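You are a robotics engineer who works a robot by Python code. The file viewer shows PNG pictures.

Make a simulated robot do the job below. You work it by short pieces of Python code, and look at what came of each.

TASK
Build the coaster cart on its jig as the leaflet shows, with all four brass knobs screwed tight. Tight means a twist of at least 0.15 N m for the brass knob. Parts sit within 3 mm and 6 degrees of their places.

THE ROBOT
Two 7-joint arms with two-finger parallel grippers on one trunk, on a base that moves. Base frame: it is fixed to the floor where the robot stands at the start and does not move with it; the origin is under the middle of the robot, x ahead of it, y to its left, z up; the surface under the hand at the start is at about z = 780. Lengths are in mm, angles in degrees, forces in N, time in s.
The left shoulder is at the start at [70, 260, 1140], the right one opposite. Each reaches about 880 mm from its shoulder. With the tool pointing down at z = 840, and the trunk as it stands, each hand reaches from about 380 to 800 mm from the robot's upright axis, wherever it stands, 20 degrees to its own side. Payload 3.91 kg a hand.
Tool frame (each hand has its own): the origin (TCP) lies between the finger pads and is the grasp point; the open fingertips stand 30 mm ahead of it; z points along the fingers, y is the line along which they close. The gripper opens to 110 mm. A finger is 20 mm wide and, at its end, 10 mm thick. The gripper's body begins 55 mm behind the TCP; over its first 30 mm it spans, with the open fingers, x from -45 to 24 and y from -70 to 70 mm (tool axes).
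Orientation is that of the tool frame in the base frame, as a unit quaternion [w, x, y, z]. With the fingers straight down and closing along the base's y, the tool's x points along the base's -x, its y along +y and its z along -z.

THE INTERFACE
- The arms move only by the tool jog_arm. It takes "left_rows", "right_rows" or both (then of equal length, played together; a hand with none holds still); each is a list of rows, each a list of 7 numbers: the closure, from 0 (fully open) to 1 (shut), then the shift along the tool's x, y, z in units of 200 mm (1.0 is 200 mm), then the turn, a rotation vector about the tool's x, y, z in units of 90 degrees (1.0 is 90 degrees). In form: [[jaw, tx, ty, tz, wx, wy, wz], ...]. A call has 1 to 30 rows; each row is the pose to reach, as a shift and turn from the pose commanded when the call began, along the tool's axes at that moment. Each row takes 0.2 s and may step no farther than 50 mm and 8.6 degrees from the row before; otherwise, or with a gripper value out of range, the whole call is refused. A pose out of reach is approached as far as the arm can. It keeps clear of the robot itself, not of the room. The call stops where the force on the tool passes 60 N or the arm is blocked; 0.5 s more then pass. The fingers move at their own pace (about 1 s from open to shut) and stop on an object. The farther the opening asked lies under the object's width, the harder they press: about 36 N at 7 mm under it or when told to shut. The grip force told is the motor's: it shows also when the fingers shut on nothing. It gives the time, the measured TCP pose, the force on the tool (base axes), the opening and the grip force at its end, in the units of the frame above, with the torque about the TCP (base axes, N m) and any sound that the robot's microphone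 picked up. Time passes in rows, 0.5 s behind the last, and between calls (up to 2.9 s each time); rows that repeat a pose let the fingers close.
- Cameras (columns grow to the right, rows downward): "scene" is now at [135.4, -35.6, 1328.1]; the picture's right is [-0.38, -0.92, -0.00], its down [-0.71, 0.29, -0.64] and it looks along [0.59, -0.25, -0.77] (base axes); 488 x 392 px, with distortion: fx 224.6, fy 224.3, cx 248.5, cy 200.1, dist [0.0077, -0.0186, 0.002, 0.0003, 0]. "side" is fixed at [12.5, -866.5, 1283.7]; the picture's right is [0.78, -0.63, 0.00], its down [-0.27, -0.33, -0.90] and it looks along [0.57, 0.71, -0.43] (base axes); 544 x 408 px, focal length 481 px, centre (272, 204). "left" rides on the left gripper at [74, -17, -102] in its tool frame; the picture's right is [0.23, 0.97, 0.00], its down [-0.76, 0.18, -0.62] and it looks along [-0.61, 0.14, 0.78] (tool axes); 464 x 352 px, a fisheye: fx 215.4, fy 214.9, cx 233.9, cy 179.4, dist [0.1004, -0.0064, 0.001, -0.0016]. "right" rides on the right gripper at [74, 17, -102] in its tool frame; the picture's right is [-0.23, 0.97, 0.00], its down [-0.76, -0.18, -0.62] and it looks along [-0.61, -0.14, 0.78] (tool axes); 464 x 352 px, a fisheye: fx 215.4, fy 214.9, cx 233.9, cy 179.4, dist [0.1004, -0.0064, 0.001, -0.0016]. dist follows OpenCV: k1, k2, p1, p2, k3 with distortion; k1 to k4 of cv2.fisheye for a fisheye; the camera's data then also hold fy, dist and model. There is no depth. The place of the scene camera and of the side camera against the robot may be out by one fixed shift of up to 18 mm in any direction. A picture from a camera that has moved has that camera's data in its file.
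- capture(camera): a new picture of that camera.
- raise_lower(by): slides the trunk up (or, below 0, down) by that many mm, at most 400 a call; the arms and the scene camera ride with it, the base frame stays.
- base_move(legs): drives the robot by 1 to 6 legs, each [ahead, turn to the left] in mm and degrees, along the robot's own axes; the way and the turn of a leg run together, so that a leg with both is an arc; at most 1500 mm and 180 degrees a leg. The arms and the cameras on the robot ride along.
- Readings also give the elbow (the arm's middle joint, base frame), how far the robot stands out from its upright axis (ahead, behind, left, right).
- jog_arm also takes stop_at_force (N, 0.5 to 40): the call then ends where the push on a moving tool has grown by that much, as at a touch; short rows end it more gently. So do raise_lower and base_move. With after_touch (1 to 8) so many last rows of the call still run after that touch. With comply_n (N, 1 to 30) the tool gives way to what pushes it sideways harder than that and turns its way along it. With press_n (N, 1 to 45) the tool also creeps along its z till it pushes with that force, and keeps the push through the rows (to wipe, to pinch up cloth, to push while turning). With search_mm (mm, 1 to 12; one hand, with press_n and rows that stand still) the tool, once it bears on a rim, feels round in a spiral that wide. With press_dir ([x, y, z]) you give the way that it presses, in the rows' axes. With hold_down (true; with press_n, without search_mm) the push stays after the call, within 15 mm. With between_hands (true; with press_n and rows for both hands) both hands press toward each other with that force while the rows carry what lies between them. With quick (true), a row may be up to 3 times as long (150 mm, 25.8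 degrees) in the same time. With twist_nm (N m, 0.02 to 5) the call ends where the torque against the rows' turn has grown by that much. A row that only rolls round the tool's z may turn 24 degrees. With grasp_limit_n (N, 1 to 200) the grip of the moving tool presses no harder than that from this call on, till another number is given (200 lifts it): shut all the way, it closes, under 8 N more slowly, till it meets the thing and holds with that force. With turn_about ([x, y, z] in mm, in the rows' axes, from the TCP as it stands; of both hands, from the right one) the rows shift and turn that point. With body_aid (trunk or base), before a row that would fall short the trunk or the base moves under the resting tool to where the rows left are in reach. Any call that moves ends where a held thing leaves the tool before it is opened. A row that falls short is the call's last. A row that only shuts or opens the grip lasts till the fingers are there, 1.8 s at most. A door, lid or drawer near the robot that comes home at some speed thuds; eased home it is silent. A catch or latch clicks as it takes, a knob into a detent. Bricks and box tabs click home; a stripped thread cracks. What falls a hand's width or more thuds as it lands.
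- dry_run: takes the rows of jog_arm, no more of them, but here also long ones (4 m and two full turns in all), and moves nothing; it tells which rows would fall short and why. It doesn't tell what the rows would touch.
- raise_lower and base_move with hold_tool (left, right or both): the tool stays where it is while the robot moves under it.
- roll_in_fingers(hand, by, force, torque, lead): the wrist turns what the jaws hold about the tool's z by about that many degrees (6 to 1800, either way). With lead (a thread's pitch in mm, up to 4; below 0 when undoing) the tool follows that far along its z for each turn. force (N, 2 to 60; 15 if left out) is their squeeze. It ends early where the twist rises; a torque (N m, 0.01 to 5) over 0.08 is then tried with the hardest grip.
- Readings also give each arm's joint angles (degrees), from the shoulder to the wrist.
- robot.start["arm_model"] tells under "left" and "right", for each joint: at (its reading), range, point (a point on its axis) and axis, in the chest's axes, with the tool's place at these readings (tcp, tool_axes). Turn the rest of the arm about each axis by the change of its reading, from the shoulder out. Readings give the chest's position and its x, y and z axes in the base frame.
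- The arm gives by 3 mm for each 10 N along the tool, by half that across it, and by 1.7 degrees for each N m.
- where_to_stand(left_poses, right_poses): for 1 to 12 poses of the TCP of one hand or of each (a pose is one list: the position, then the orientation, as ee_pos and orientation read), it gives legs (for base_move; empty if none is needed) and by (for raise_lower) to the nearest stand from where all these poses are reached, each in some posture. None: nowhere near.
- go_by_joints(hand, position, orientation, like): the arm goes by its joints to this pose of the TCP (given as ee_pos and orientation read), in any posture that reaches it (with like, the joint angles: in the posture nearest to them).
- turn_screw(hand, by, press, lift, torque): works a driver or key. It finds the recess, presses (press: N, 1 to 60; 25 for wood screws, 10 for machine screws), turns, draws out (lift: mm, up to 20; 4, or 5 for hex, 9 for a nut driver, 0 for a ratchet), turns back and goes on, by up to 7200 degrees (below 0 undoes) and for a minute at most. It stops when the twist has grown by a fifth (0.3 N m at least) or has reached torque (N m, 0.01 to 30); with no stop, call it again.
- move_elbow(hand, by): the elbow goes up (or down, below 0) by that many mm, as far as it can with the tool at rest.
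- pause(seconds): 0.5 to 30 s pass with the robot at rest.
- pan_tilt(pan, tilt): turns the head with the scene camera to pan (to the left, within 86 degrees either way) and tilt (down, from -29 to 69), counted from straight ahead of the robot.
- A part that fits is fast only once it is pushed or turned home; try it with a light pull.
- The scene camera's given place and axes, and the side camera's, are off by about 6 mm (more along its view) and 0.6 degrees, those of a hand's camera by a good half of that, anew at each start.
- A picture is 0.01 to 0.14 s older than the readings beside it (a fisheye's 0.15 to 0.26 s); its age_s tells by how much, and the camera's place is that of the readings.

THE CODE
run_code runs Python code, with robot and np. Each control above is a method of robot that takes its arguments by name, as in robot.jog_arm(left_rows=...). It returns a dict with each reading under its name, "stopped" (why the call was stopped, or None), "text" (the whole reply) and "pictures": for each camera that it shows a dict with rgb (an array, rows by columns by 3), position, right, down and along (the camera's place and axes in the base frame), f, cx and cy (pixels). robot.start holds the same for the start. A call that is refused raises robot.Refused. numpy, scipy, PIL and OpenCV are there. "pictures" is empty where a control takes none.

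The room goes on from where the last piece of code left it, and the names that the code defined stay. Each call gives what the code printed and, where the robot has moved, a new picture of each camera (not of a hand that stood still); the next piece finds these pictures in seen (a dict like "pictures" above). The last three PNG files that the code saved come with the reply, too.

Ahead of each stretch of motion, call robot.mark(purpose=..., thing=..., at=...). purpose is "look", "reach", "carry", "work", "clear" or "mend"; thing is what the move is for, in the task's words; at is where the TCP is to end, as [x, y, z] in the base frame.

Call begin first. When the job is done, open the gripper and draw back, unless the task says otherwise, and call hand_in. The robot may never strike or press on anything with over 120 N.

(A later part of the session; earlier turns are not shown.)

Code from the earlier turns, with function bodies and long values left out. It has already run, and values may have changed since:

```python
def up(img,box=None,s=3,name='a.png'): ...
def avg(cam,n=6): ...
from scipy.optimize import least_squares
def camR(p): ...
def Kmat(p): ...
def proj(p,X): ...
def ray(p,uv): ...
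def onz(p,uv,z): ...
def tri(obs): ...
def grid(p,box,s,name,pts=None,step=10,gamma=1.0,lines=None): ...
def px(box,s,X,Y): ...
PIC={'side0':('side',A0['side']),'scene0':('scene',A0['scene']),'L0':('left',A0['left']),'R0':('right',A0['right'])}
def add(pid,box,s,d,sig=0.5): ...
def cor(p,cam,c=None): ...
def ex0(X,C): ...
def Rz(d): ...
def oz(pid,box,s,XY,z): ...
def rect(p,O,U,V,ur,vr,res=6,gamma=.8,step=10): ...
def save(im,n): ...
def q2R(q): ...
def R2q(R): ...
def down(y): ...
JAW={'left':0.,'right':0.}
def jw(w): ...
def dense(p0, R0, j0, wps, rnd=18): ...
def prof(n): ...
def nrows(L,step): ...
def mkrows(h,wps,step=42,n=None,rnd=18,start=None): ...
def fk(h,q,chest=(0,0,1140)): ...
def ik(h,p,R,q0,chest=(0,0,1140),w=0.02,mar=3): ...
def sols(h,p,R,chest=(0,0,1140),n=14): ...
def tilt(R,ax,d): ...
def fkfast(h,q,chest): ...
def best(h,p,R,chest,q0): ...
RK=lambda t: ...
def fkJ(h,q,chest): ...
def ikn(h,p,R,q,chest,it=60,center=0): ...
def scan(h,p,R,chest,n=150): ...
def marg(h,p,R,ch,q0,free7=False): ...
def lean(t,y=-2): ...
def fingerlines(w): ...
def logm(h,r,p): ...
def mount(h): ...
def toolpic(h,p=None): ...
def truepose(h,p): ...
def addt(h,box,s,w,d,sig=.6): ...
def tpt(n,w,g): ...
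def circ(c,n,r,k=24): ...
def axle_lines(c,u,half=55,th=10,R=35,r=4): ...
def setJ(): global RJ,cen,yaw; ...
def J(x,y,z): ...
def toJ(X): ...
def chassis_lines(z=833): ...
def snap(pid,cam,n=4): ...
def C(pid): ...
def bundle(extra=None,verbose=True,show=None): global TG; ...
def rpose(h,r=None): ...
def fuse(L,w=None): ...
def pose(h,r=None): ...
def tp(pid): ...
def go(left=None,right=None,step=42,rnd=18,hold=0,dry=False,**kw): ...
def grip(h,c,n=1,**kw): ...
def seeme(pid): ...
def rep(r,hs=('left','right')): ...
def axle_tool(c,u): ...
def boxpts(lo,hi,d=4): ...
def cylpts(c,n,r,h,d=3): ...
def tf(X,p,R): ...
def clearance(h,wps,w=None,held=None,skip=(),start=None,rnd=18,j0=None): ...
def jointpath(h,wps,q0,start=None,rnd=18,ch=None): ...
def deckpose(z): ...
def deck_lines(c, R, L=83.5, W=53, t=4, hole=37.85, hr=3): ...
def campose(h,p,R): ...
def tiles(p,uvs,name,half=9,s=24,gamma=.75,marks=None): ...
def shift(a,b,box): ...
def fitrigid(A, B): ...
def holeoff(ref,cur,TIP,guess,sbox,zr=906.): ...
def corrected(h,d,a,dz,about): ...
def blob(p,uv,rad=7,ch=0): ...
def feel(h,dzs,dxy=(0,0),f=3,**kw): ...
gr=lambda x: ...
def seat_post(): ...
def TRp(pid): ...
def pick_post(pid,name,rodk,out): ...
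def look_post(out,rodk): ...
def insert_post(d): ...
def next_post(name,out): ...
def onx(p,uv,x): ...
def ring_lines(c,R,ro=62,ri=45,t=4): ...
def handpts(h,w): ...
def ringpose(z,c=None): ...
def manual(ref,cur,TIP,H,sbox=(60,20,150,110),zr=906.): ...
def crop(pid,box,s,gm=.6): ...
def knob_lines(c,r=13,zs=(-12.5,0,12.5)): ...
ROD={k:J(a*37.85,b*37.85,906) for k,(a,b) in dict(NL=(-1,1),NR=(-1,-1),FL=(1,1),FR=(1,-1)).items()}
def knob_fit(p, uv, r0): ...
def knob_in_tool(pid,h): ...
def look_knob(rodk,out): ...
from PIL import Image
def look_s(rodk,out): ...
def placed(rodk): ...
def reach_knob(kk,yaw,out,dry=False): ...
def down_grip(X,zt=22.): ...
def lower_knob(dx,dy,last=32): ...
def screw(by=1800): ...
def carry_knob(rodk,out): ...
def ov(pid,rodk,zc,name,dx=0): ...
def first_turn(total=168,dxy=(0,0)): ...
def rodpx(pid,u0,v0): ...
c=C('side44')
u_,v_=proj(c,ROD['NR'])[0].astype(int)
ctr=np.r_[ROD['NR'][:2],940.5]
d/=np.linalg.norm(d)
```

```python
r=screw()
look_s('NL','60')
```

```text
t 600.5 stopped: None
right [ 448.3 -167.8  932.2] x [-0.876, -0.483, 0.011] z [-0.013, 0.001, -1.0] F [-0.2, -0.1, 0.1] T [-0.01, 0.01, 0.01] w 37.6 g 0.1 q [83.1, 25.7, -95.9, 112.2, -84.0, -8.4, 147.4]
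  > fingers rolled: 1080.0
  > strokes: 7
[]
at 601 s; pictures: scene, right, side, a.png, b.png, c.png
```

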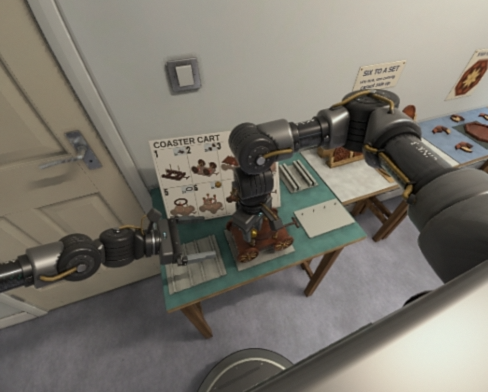

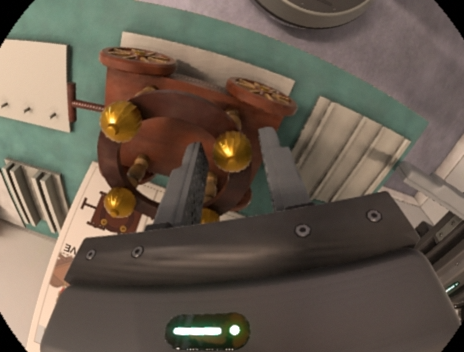

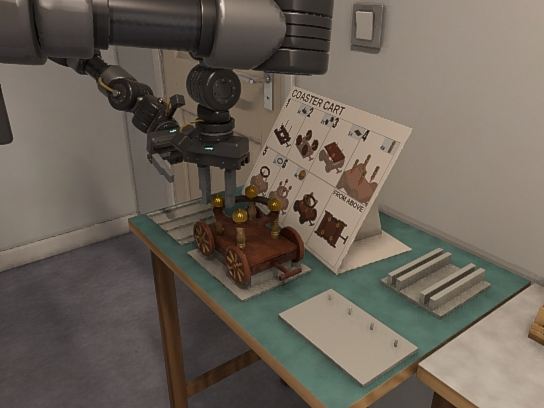

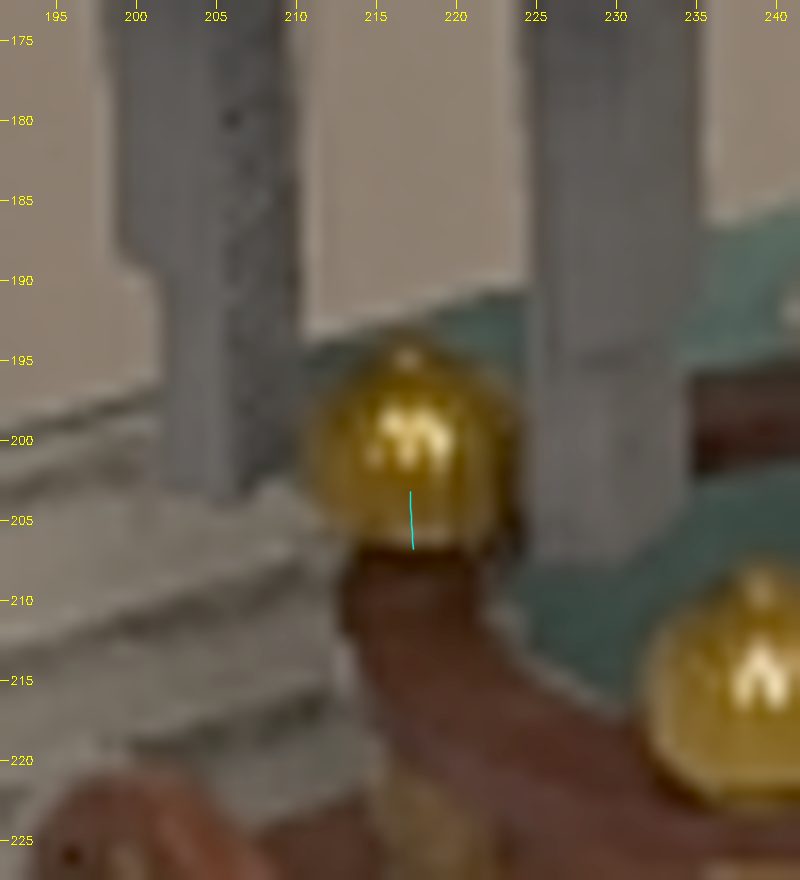

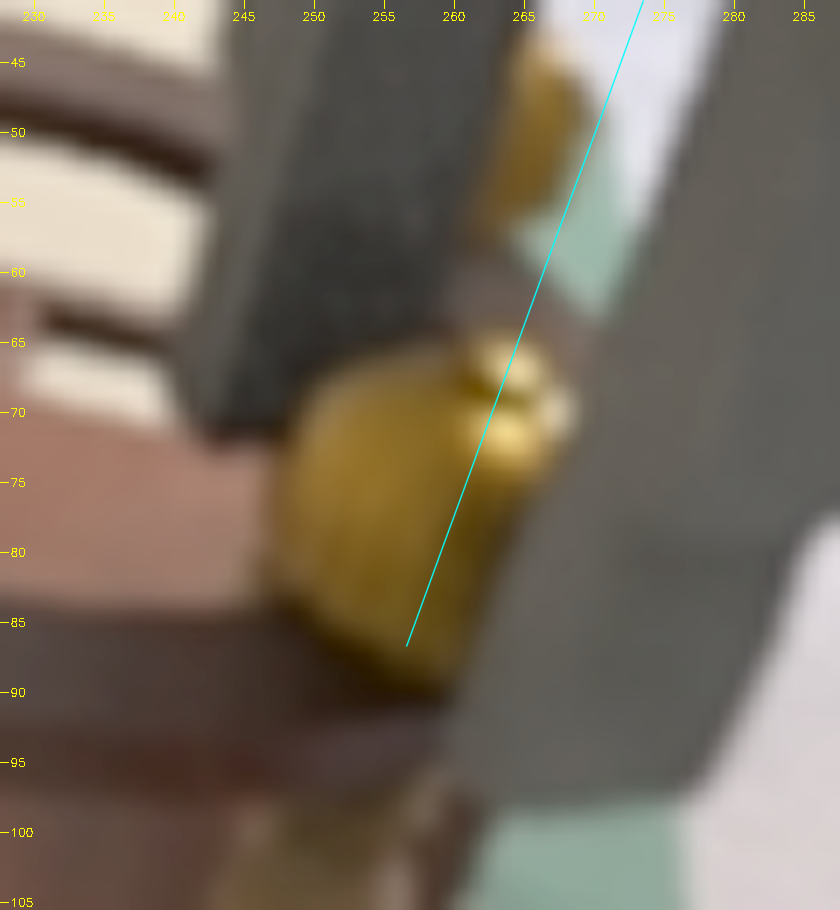

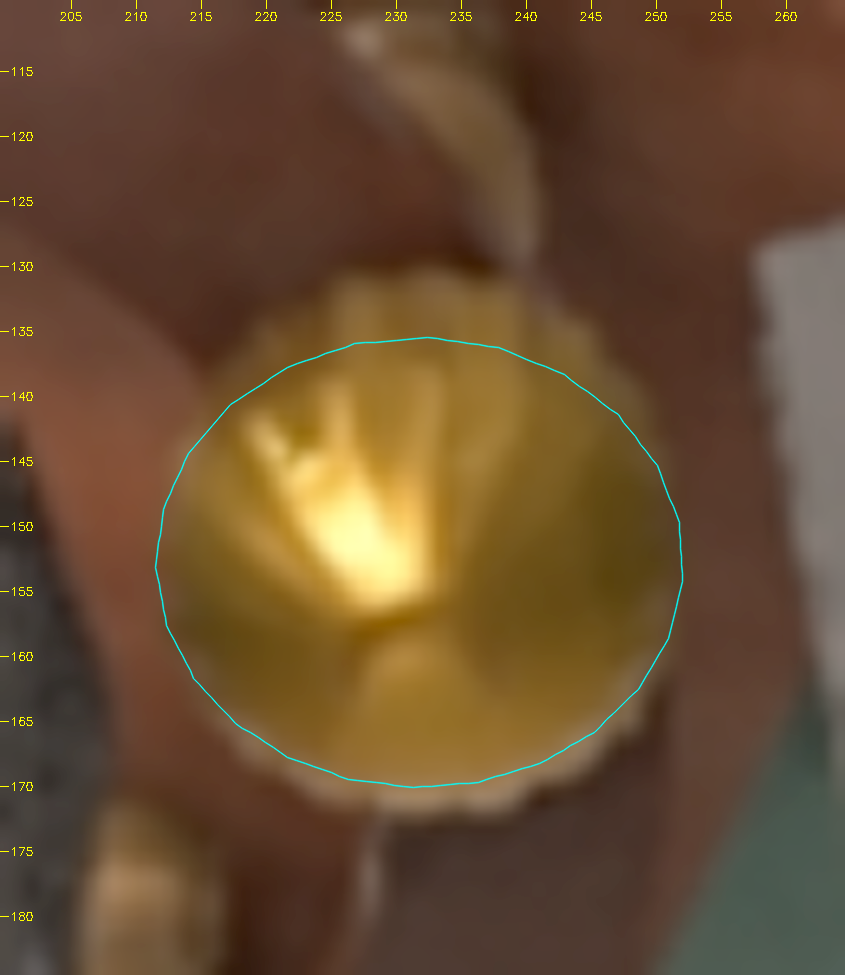

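```python
r=screw(900)
look_s('NL','61')
```

```text
t 633.5 stopped: the twist at the wrist rose to the torque asked for
right [ 448.8 -165.1  931.9] x [0.815, -0.579, -0.003] z [-0.004, -0.001, -1.0] F [-1.0, -0.5, -0.5] T [-0.01, -0.02, 0.01] w 37.7 g 0.1 q [82.9, 25.5, -96.1, 112.3, -84.0, -9.1, 32.1]
  > fingers rolled: 235.0
  > strokes: 4
  > stopped: the twist at the wrist rose to the torque asked for
[]
at 634 s; pictures: scene, right, side, a.png, b.png, c.png
```

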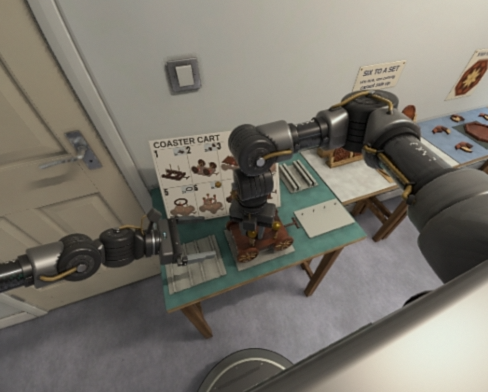

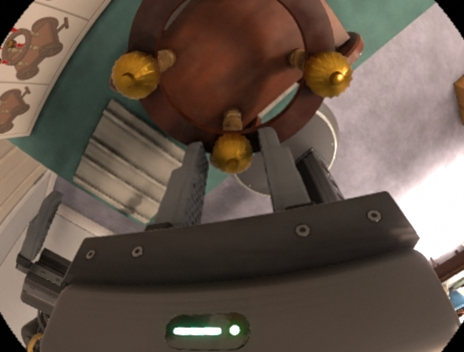

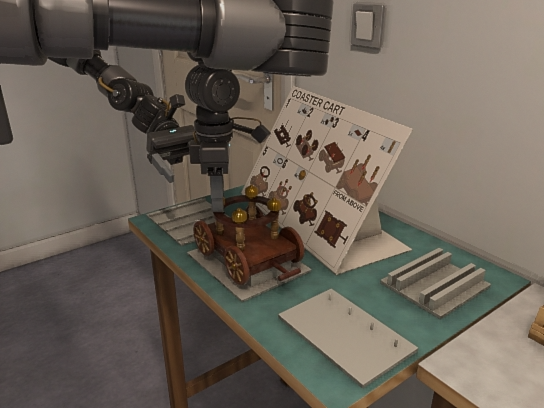

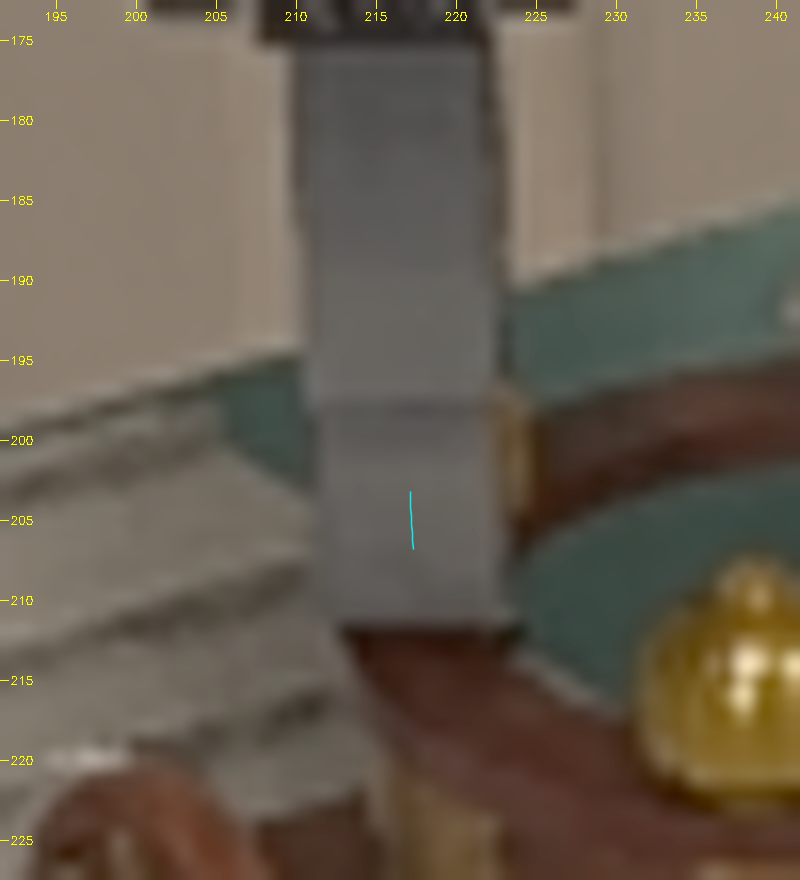

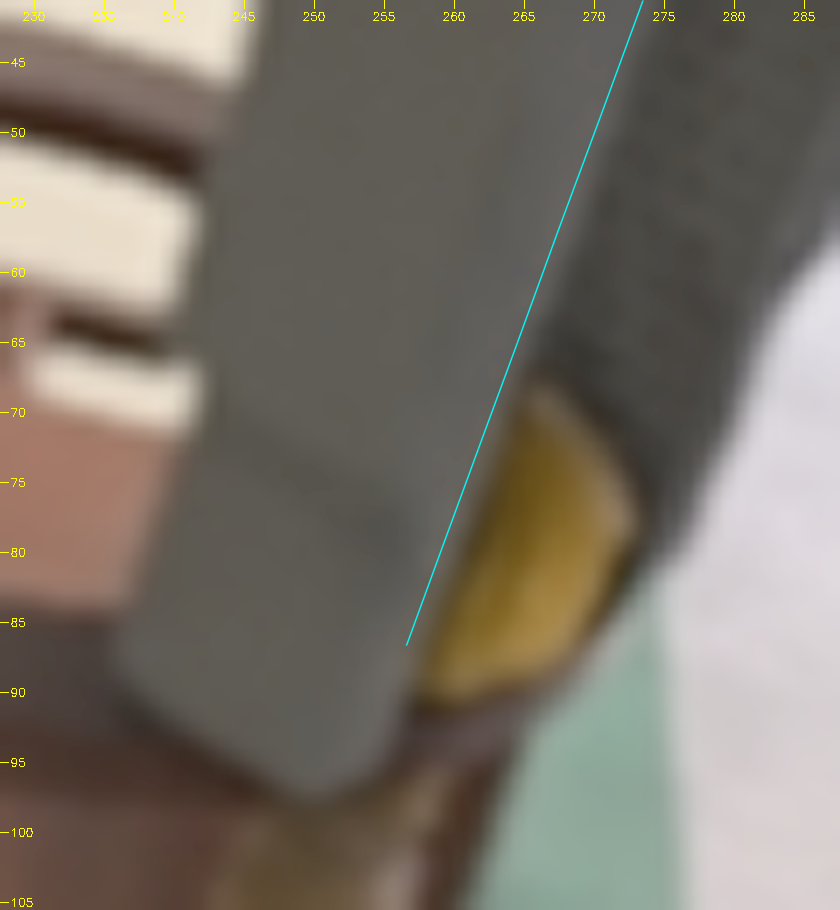

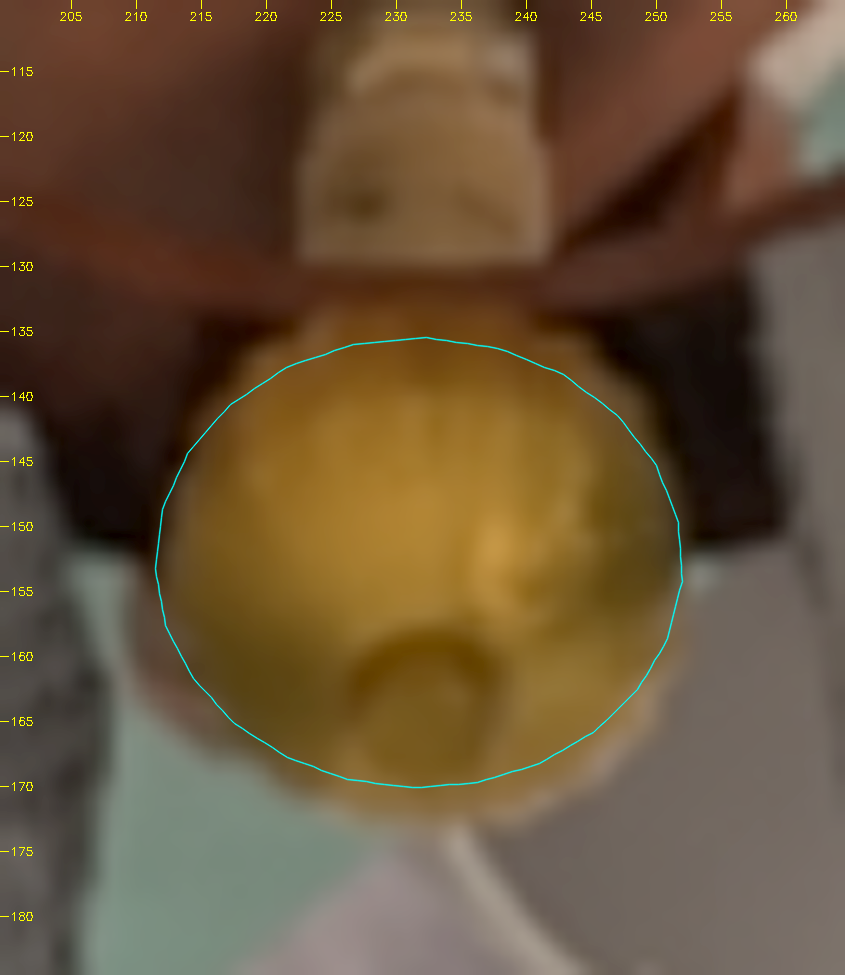

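```python
placed('NL')
p,R=pose('right'); pl,Rl=pose('left')
end=np.array([465.,-255.,1050.])
wr=[(p+[0,0,52],R,JAW['right']),(end,R,0.0)]
wl=[(pl+[-10,70,25],Rl,0.0)]
clearance('right',wr); clearance('left',wl)
go(right=wr,left=wl,hold=3,dry=True)
```

```text
{'hand-rods': (13.2, 0.0), 'hand-wheels': (43.9, 0.0), 'hand-posts': (13.0, 0.0), 'hand-ring': (3.4, 0.0), 'hand-placed': (2.1, 0.0)}
{}
7 every row is in reach
at 634 s; pictures: scene, side
```

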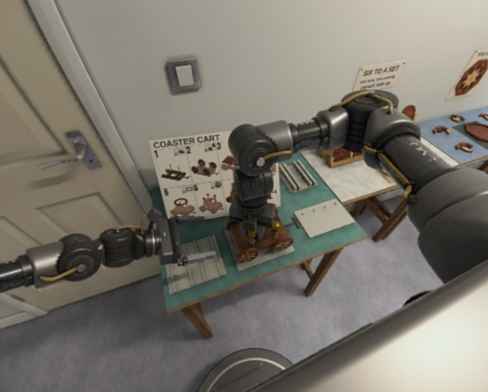

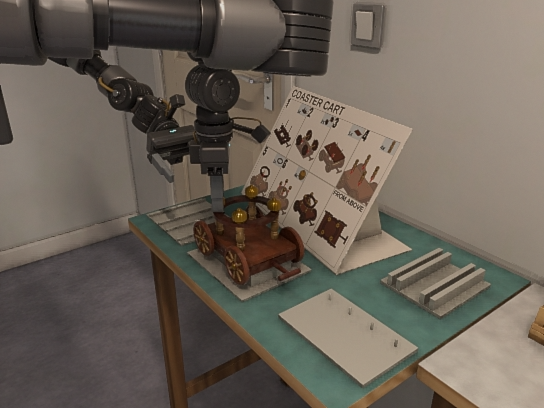

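```python
robot.mark(purpose='clear',thing='brass knob',at=[float(x) for x in end])
go(right=wr,left=wl,hold=3,step=30)
snap('R62','right',10); snap('L62','left',10); snap('side62','side',12); snap('S62','scene',8)
def up(pid,box,s,name,g=.75):
    im=PIC[pid][1]['rgb'].astype(float)[box[1]:box[3],box[0]:box[2]]; im=(255*(im/255)**g).astype(np.uint8)
    Image.fromarray(im).resize((im.shape[1]*s,im.shape[0]*s),Image.LANCZOS).save(name)
up('side62',(175,165,325,305),7,'a.png'); up('L62',(140,20,310,190),6,'b.png'); up('R62',(60,0,330,230),4,'c.png')
```

```text
t 635.8 stopped: None
left [469.   51.4 959.9] x [-0.01, -0.34, 0.94] z [-0.028, -0.94, -0.34] F [-0.1, -2.2, 1.2] T [-0.01, 0.01, -0.01] w 110.1 g 0.1 q [74.7, 39.2, -112.8, 104.1, -0.7, 18.9, -119.4]
right [ 464.4 -255.4 1049.4] x [0.815, -0.579, -0.003] z [-0.004, -0.001, -1.0] F [-0.5, -0.3, -0.3] T [0.03, 0.02, 0.0] w 110.0 g 0.0 q [112.7, 36.4, -115.6, 119.1, -71.3, 10.6, 25.7]
  > left joints allow a turn about the tool's z of: [60.0, -310.0]
  > right joints allow a turn about the tool's z of: [140.0, -200.0]
at 636 s; pictures: scene, right, left, side, a.png, b.png, c.png
```

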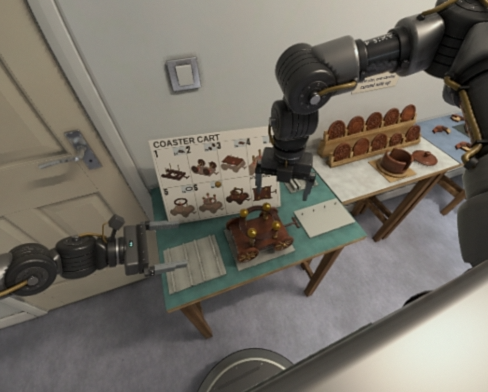

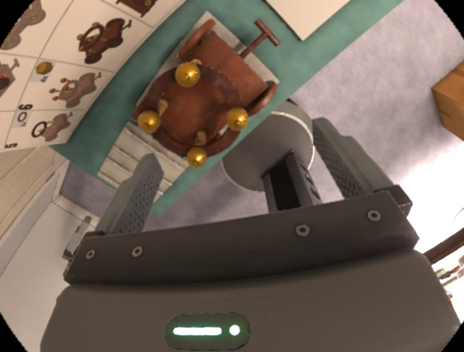

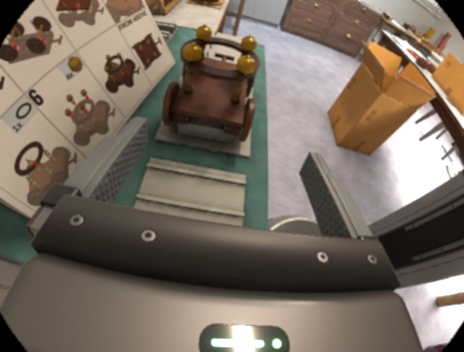

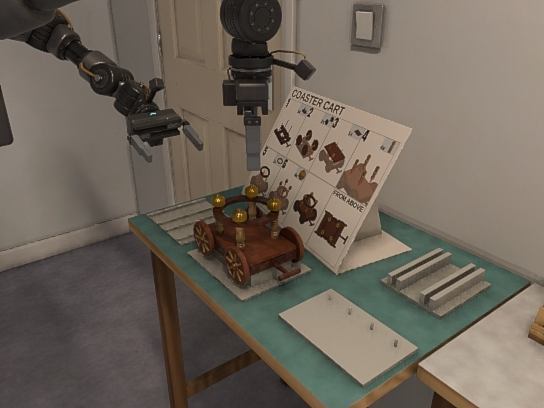

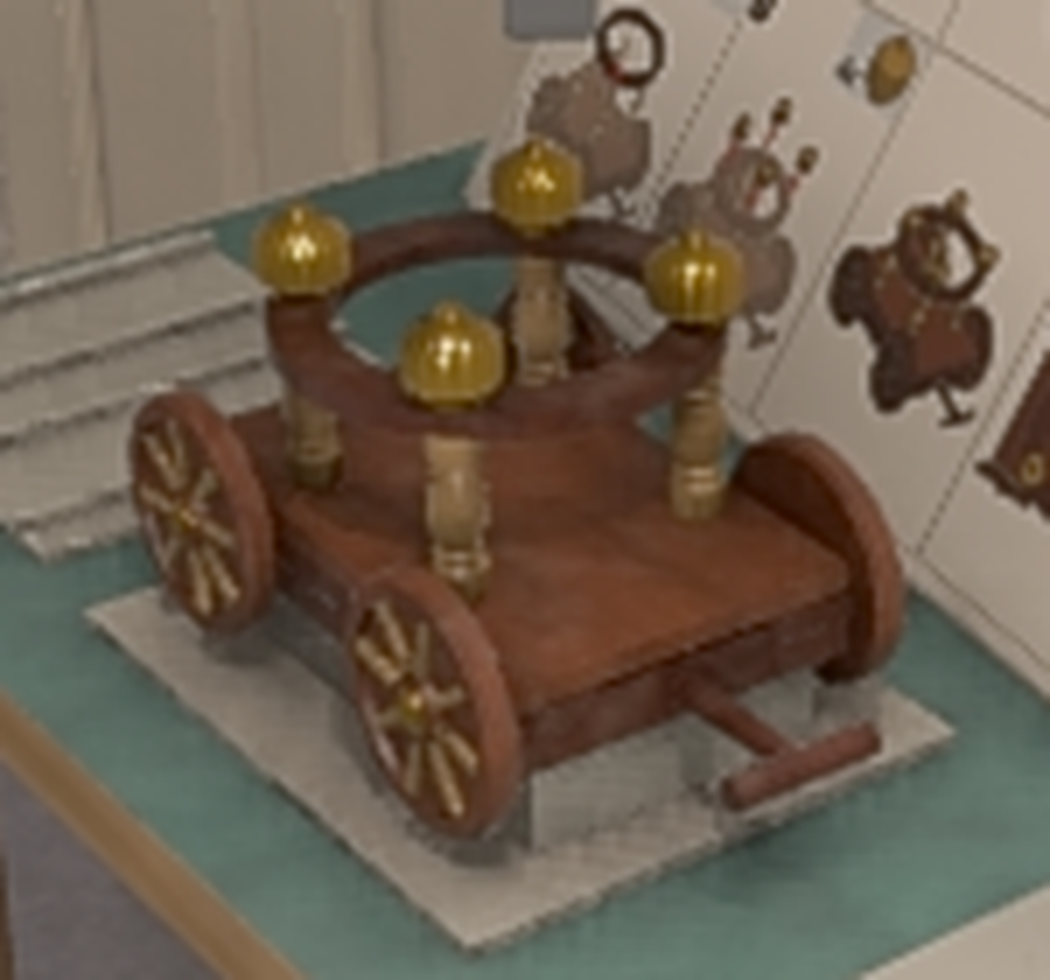

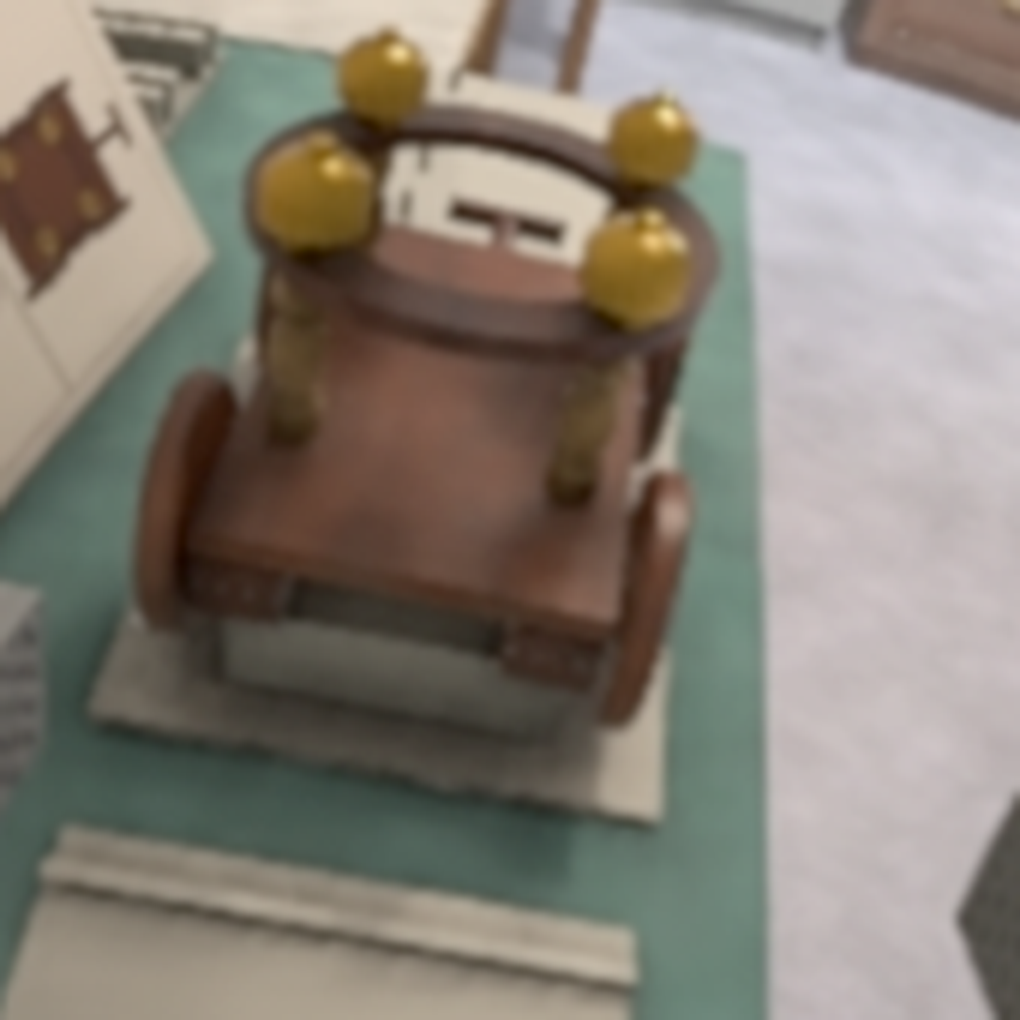

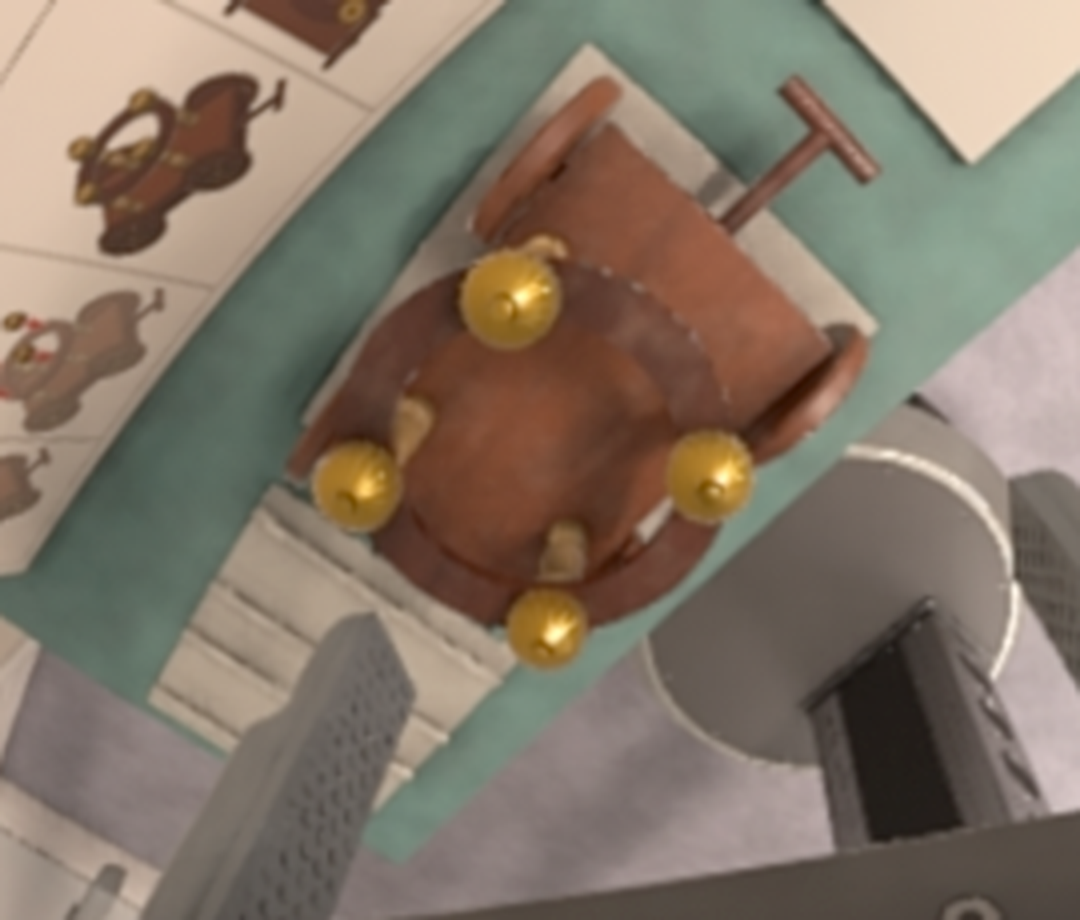

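```python
sides=[k for k in PIC if PIC[k][0]=='side']; print(sides)
s0=robot.start['pictures']['side']['rgb'].astype(float)
s1=PIC[sides[0]][1]['rgb'].astype(float); s2=PIC['side62'][1]['rgb'].astype(float)
box=(255,255,315,295)
t=[Image.fromarray((255*(s[box[1]:box[3],box[0]:box[2]]/255)**.75).astype(np.uint8)).resize((900,600),Image.LANCZOS) for s in (s1,s2)]
W=Image.new('RGB',(900,1200)); W.paste(t[0],(0,0)); W.paste(t[1],(0,600)); W.save('a.png')
def cen_red(s):
    f=np.clip((s[...,0]-s[...,1])[271:283,276:303]-8,0,None); y,x=np.mgrid[271:283,276:303]; return (f*x).sum()/f.sum(),(f*y).sum()/f.sum()
print(cen_red(s1),cen_red(s2))
# knob centres by triangulation from side, left and right pictures
from scipy import ndimage as ni
def blob(pid,X):
    im=PIC[pid][1]['rgb'].astype(float); c=C(pid); uv=proj(c,X)[0]
    d=X-c['position']; d/=np.linalg.norm(d); rr=np.linalg.norm(proj(c,circ(X,d,13.))-uv,axis=1).mean()
    y,x=np.mgrid[:im.shape[0],:im.shape[1]]
    f=(im[...,1]-im[...,2])/(im.sum(2)+10)
    for _ in range(3):
        m=np.hypot(x-uv[0],y-uv[1])<rr+2.5; w=ni.binary_fill_holes((f>.11)&m); uv=np.array([x[w].mean(),y[w].mean()])
    return uv
Kc={}
for k in ROD:
    X0=np.r_[ROD[k][:2],911.]; ob={p:blob(p,X0) for p in ('side62','L62','R62')}
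    s=least_squares(lambda X:np.concatenate([proj(C(p),X)[0]-uv for p,uv in ob.items()]),X0); Kc[k]=s.x; print(k,s.x,np.round(s.fun,1))
c_=np.mean(list(Kc.values()),0); v=(Kc['FL']+Kc['FR']-Kc['NL']-Kc['NR'])/2; w=(Kc['FL']-Kc['FR']+Kc['NL']-Kc['NR'])/2
print('centre',c_,'yaw',np.degrees(np.arctan2(v[1],v[0])),np.degrees(np.arctan2(-w[0],w[1])), 'jig',J(0,0,0))
```

```text
['side0', 'side2', 'side3', 'side4', 'side5', 'side6', 'side7', 'side8', 'side9', 'side10', 'side11', 'side36', 'side37', 'side38', 'side39', 'side40', 'side41', 'side42', 'side44', 'side45', 'side46', 'side47', 'side48', 'side50', 'side51', 'side51b', 'side52', 'side53', 'side54', 'side55', 'side57', 'side58', 'side59', 'side60', 'side61', 'side62']
(np.float64(288.1799387442573), np.float64(274.1531393568147)) (np.float64(288.1930533117932), np.float64(274.05210016155087))
NL [ 448.23 -169.53  909.  ] [ 0.1 -0.3 -0.7  0.2  0.7  0.4]
NR [ 443.84 -242.48  907.73] [-0.6  0.4 -0.5 -0.5  0.   0. ]
FL [ 522.78 -173.36  908.95] [-0.  -0.5 -0.3  0.2  0.4 -0. ]
FR [ 518.59 -246.13  909.06] [-0.5  0.2 -0.2 -0.2 -0.  -0.2]
centre [ 483.36 -207.87  908.68] yaw -2.8700533780597013 -3.37373909553837 jig [ 483.34 -206.74    0.  ]
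at 636 s; pictures: a.png
```

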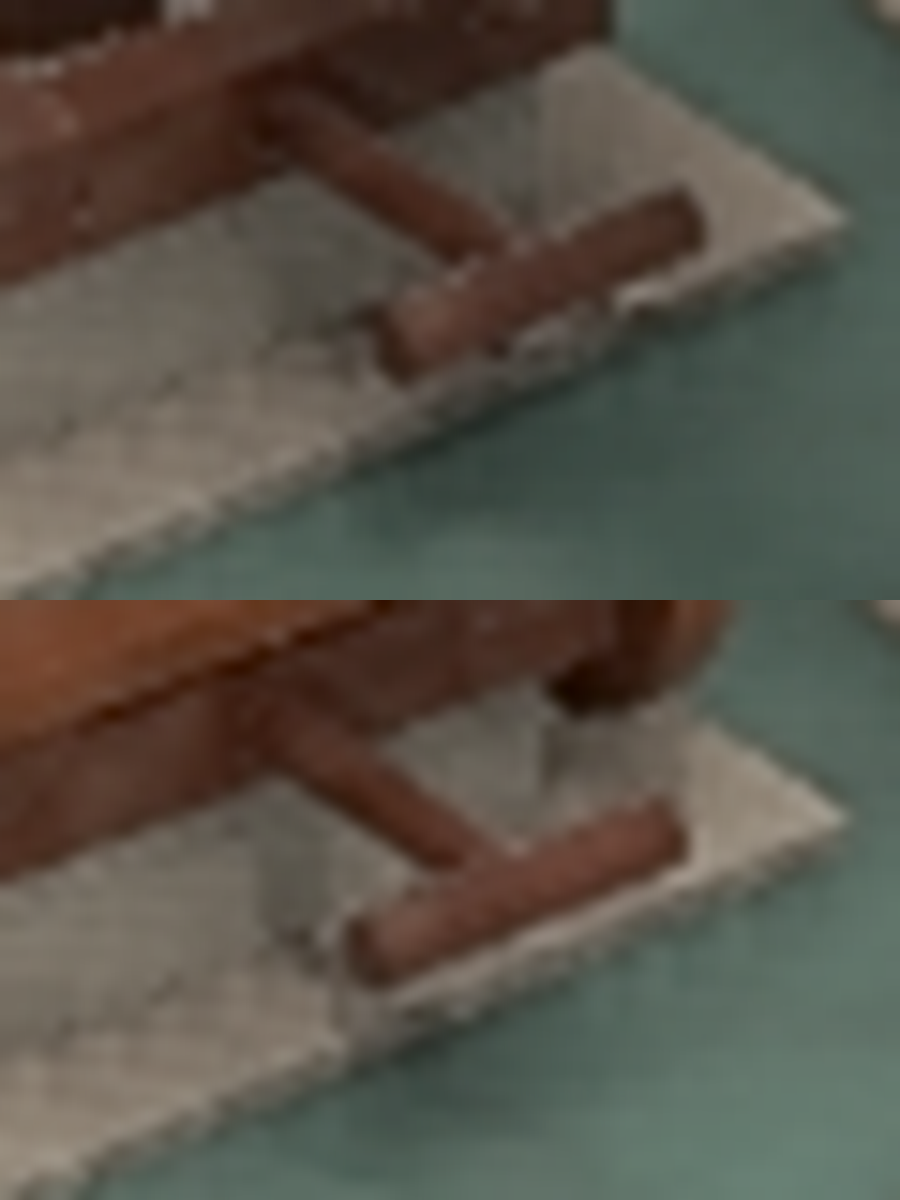

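Request:
hand_in()

```text
Handed in.
```

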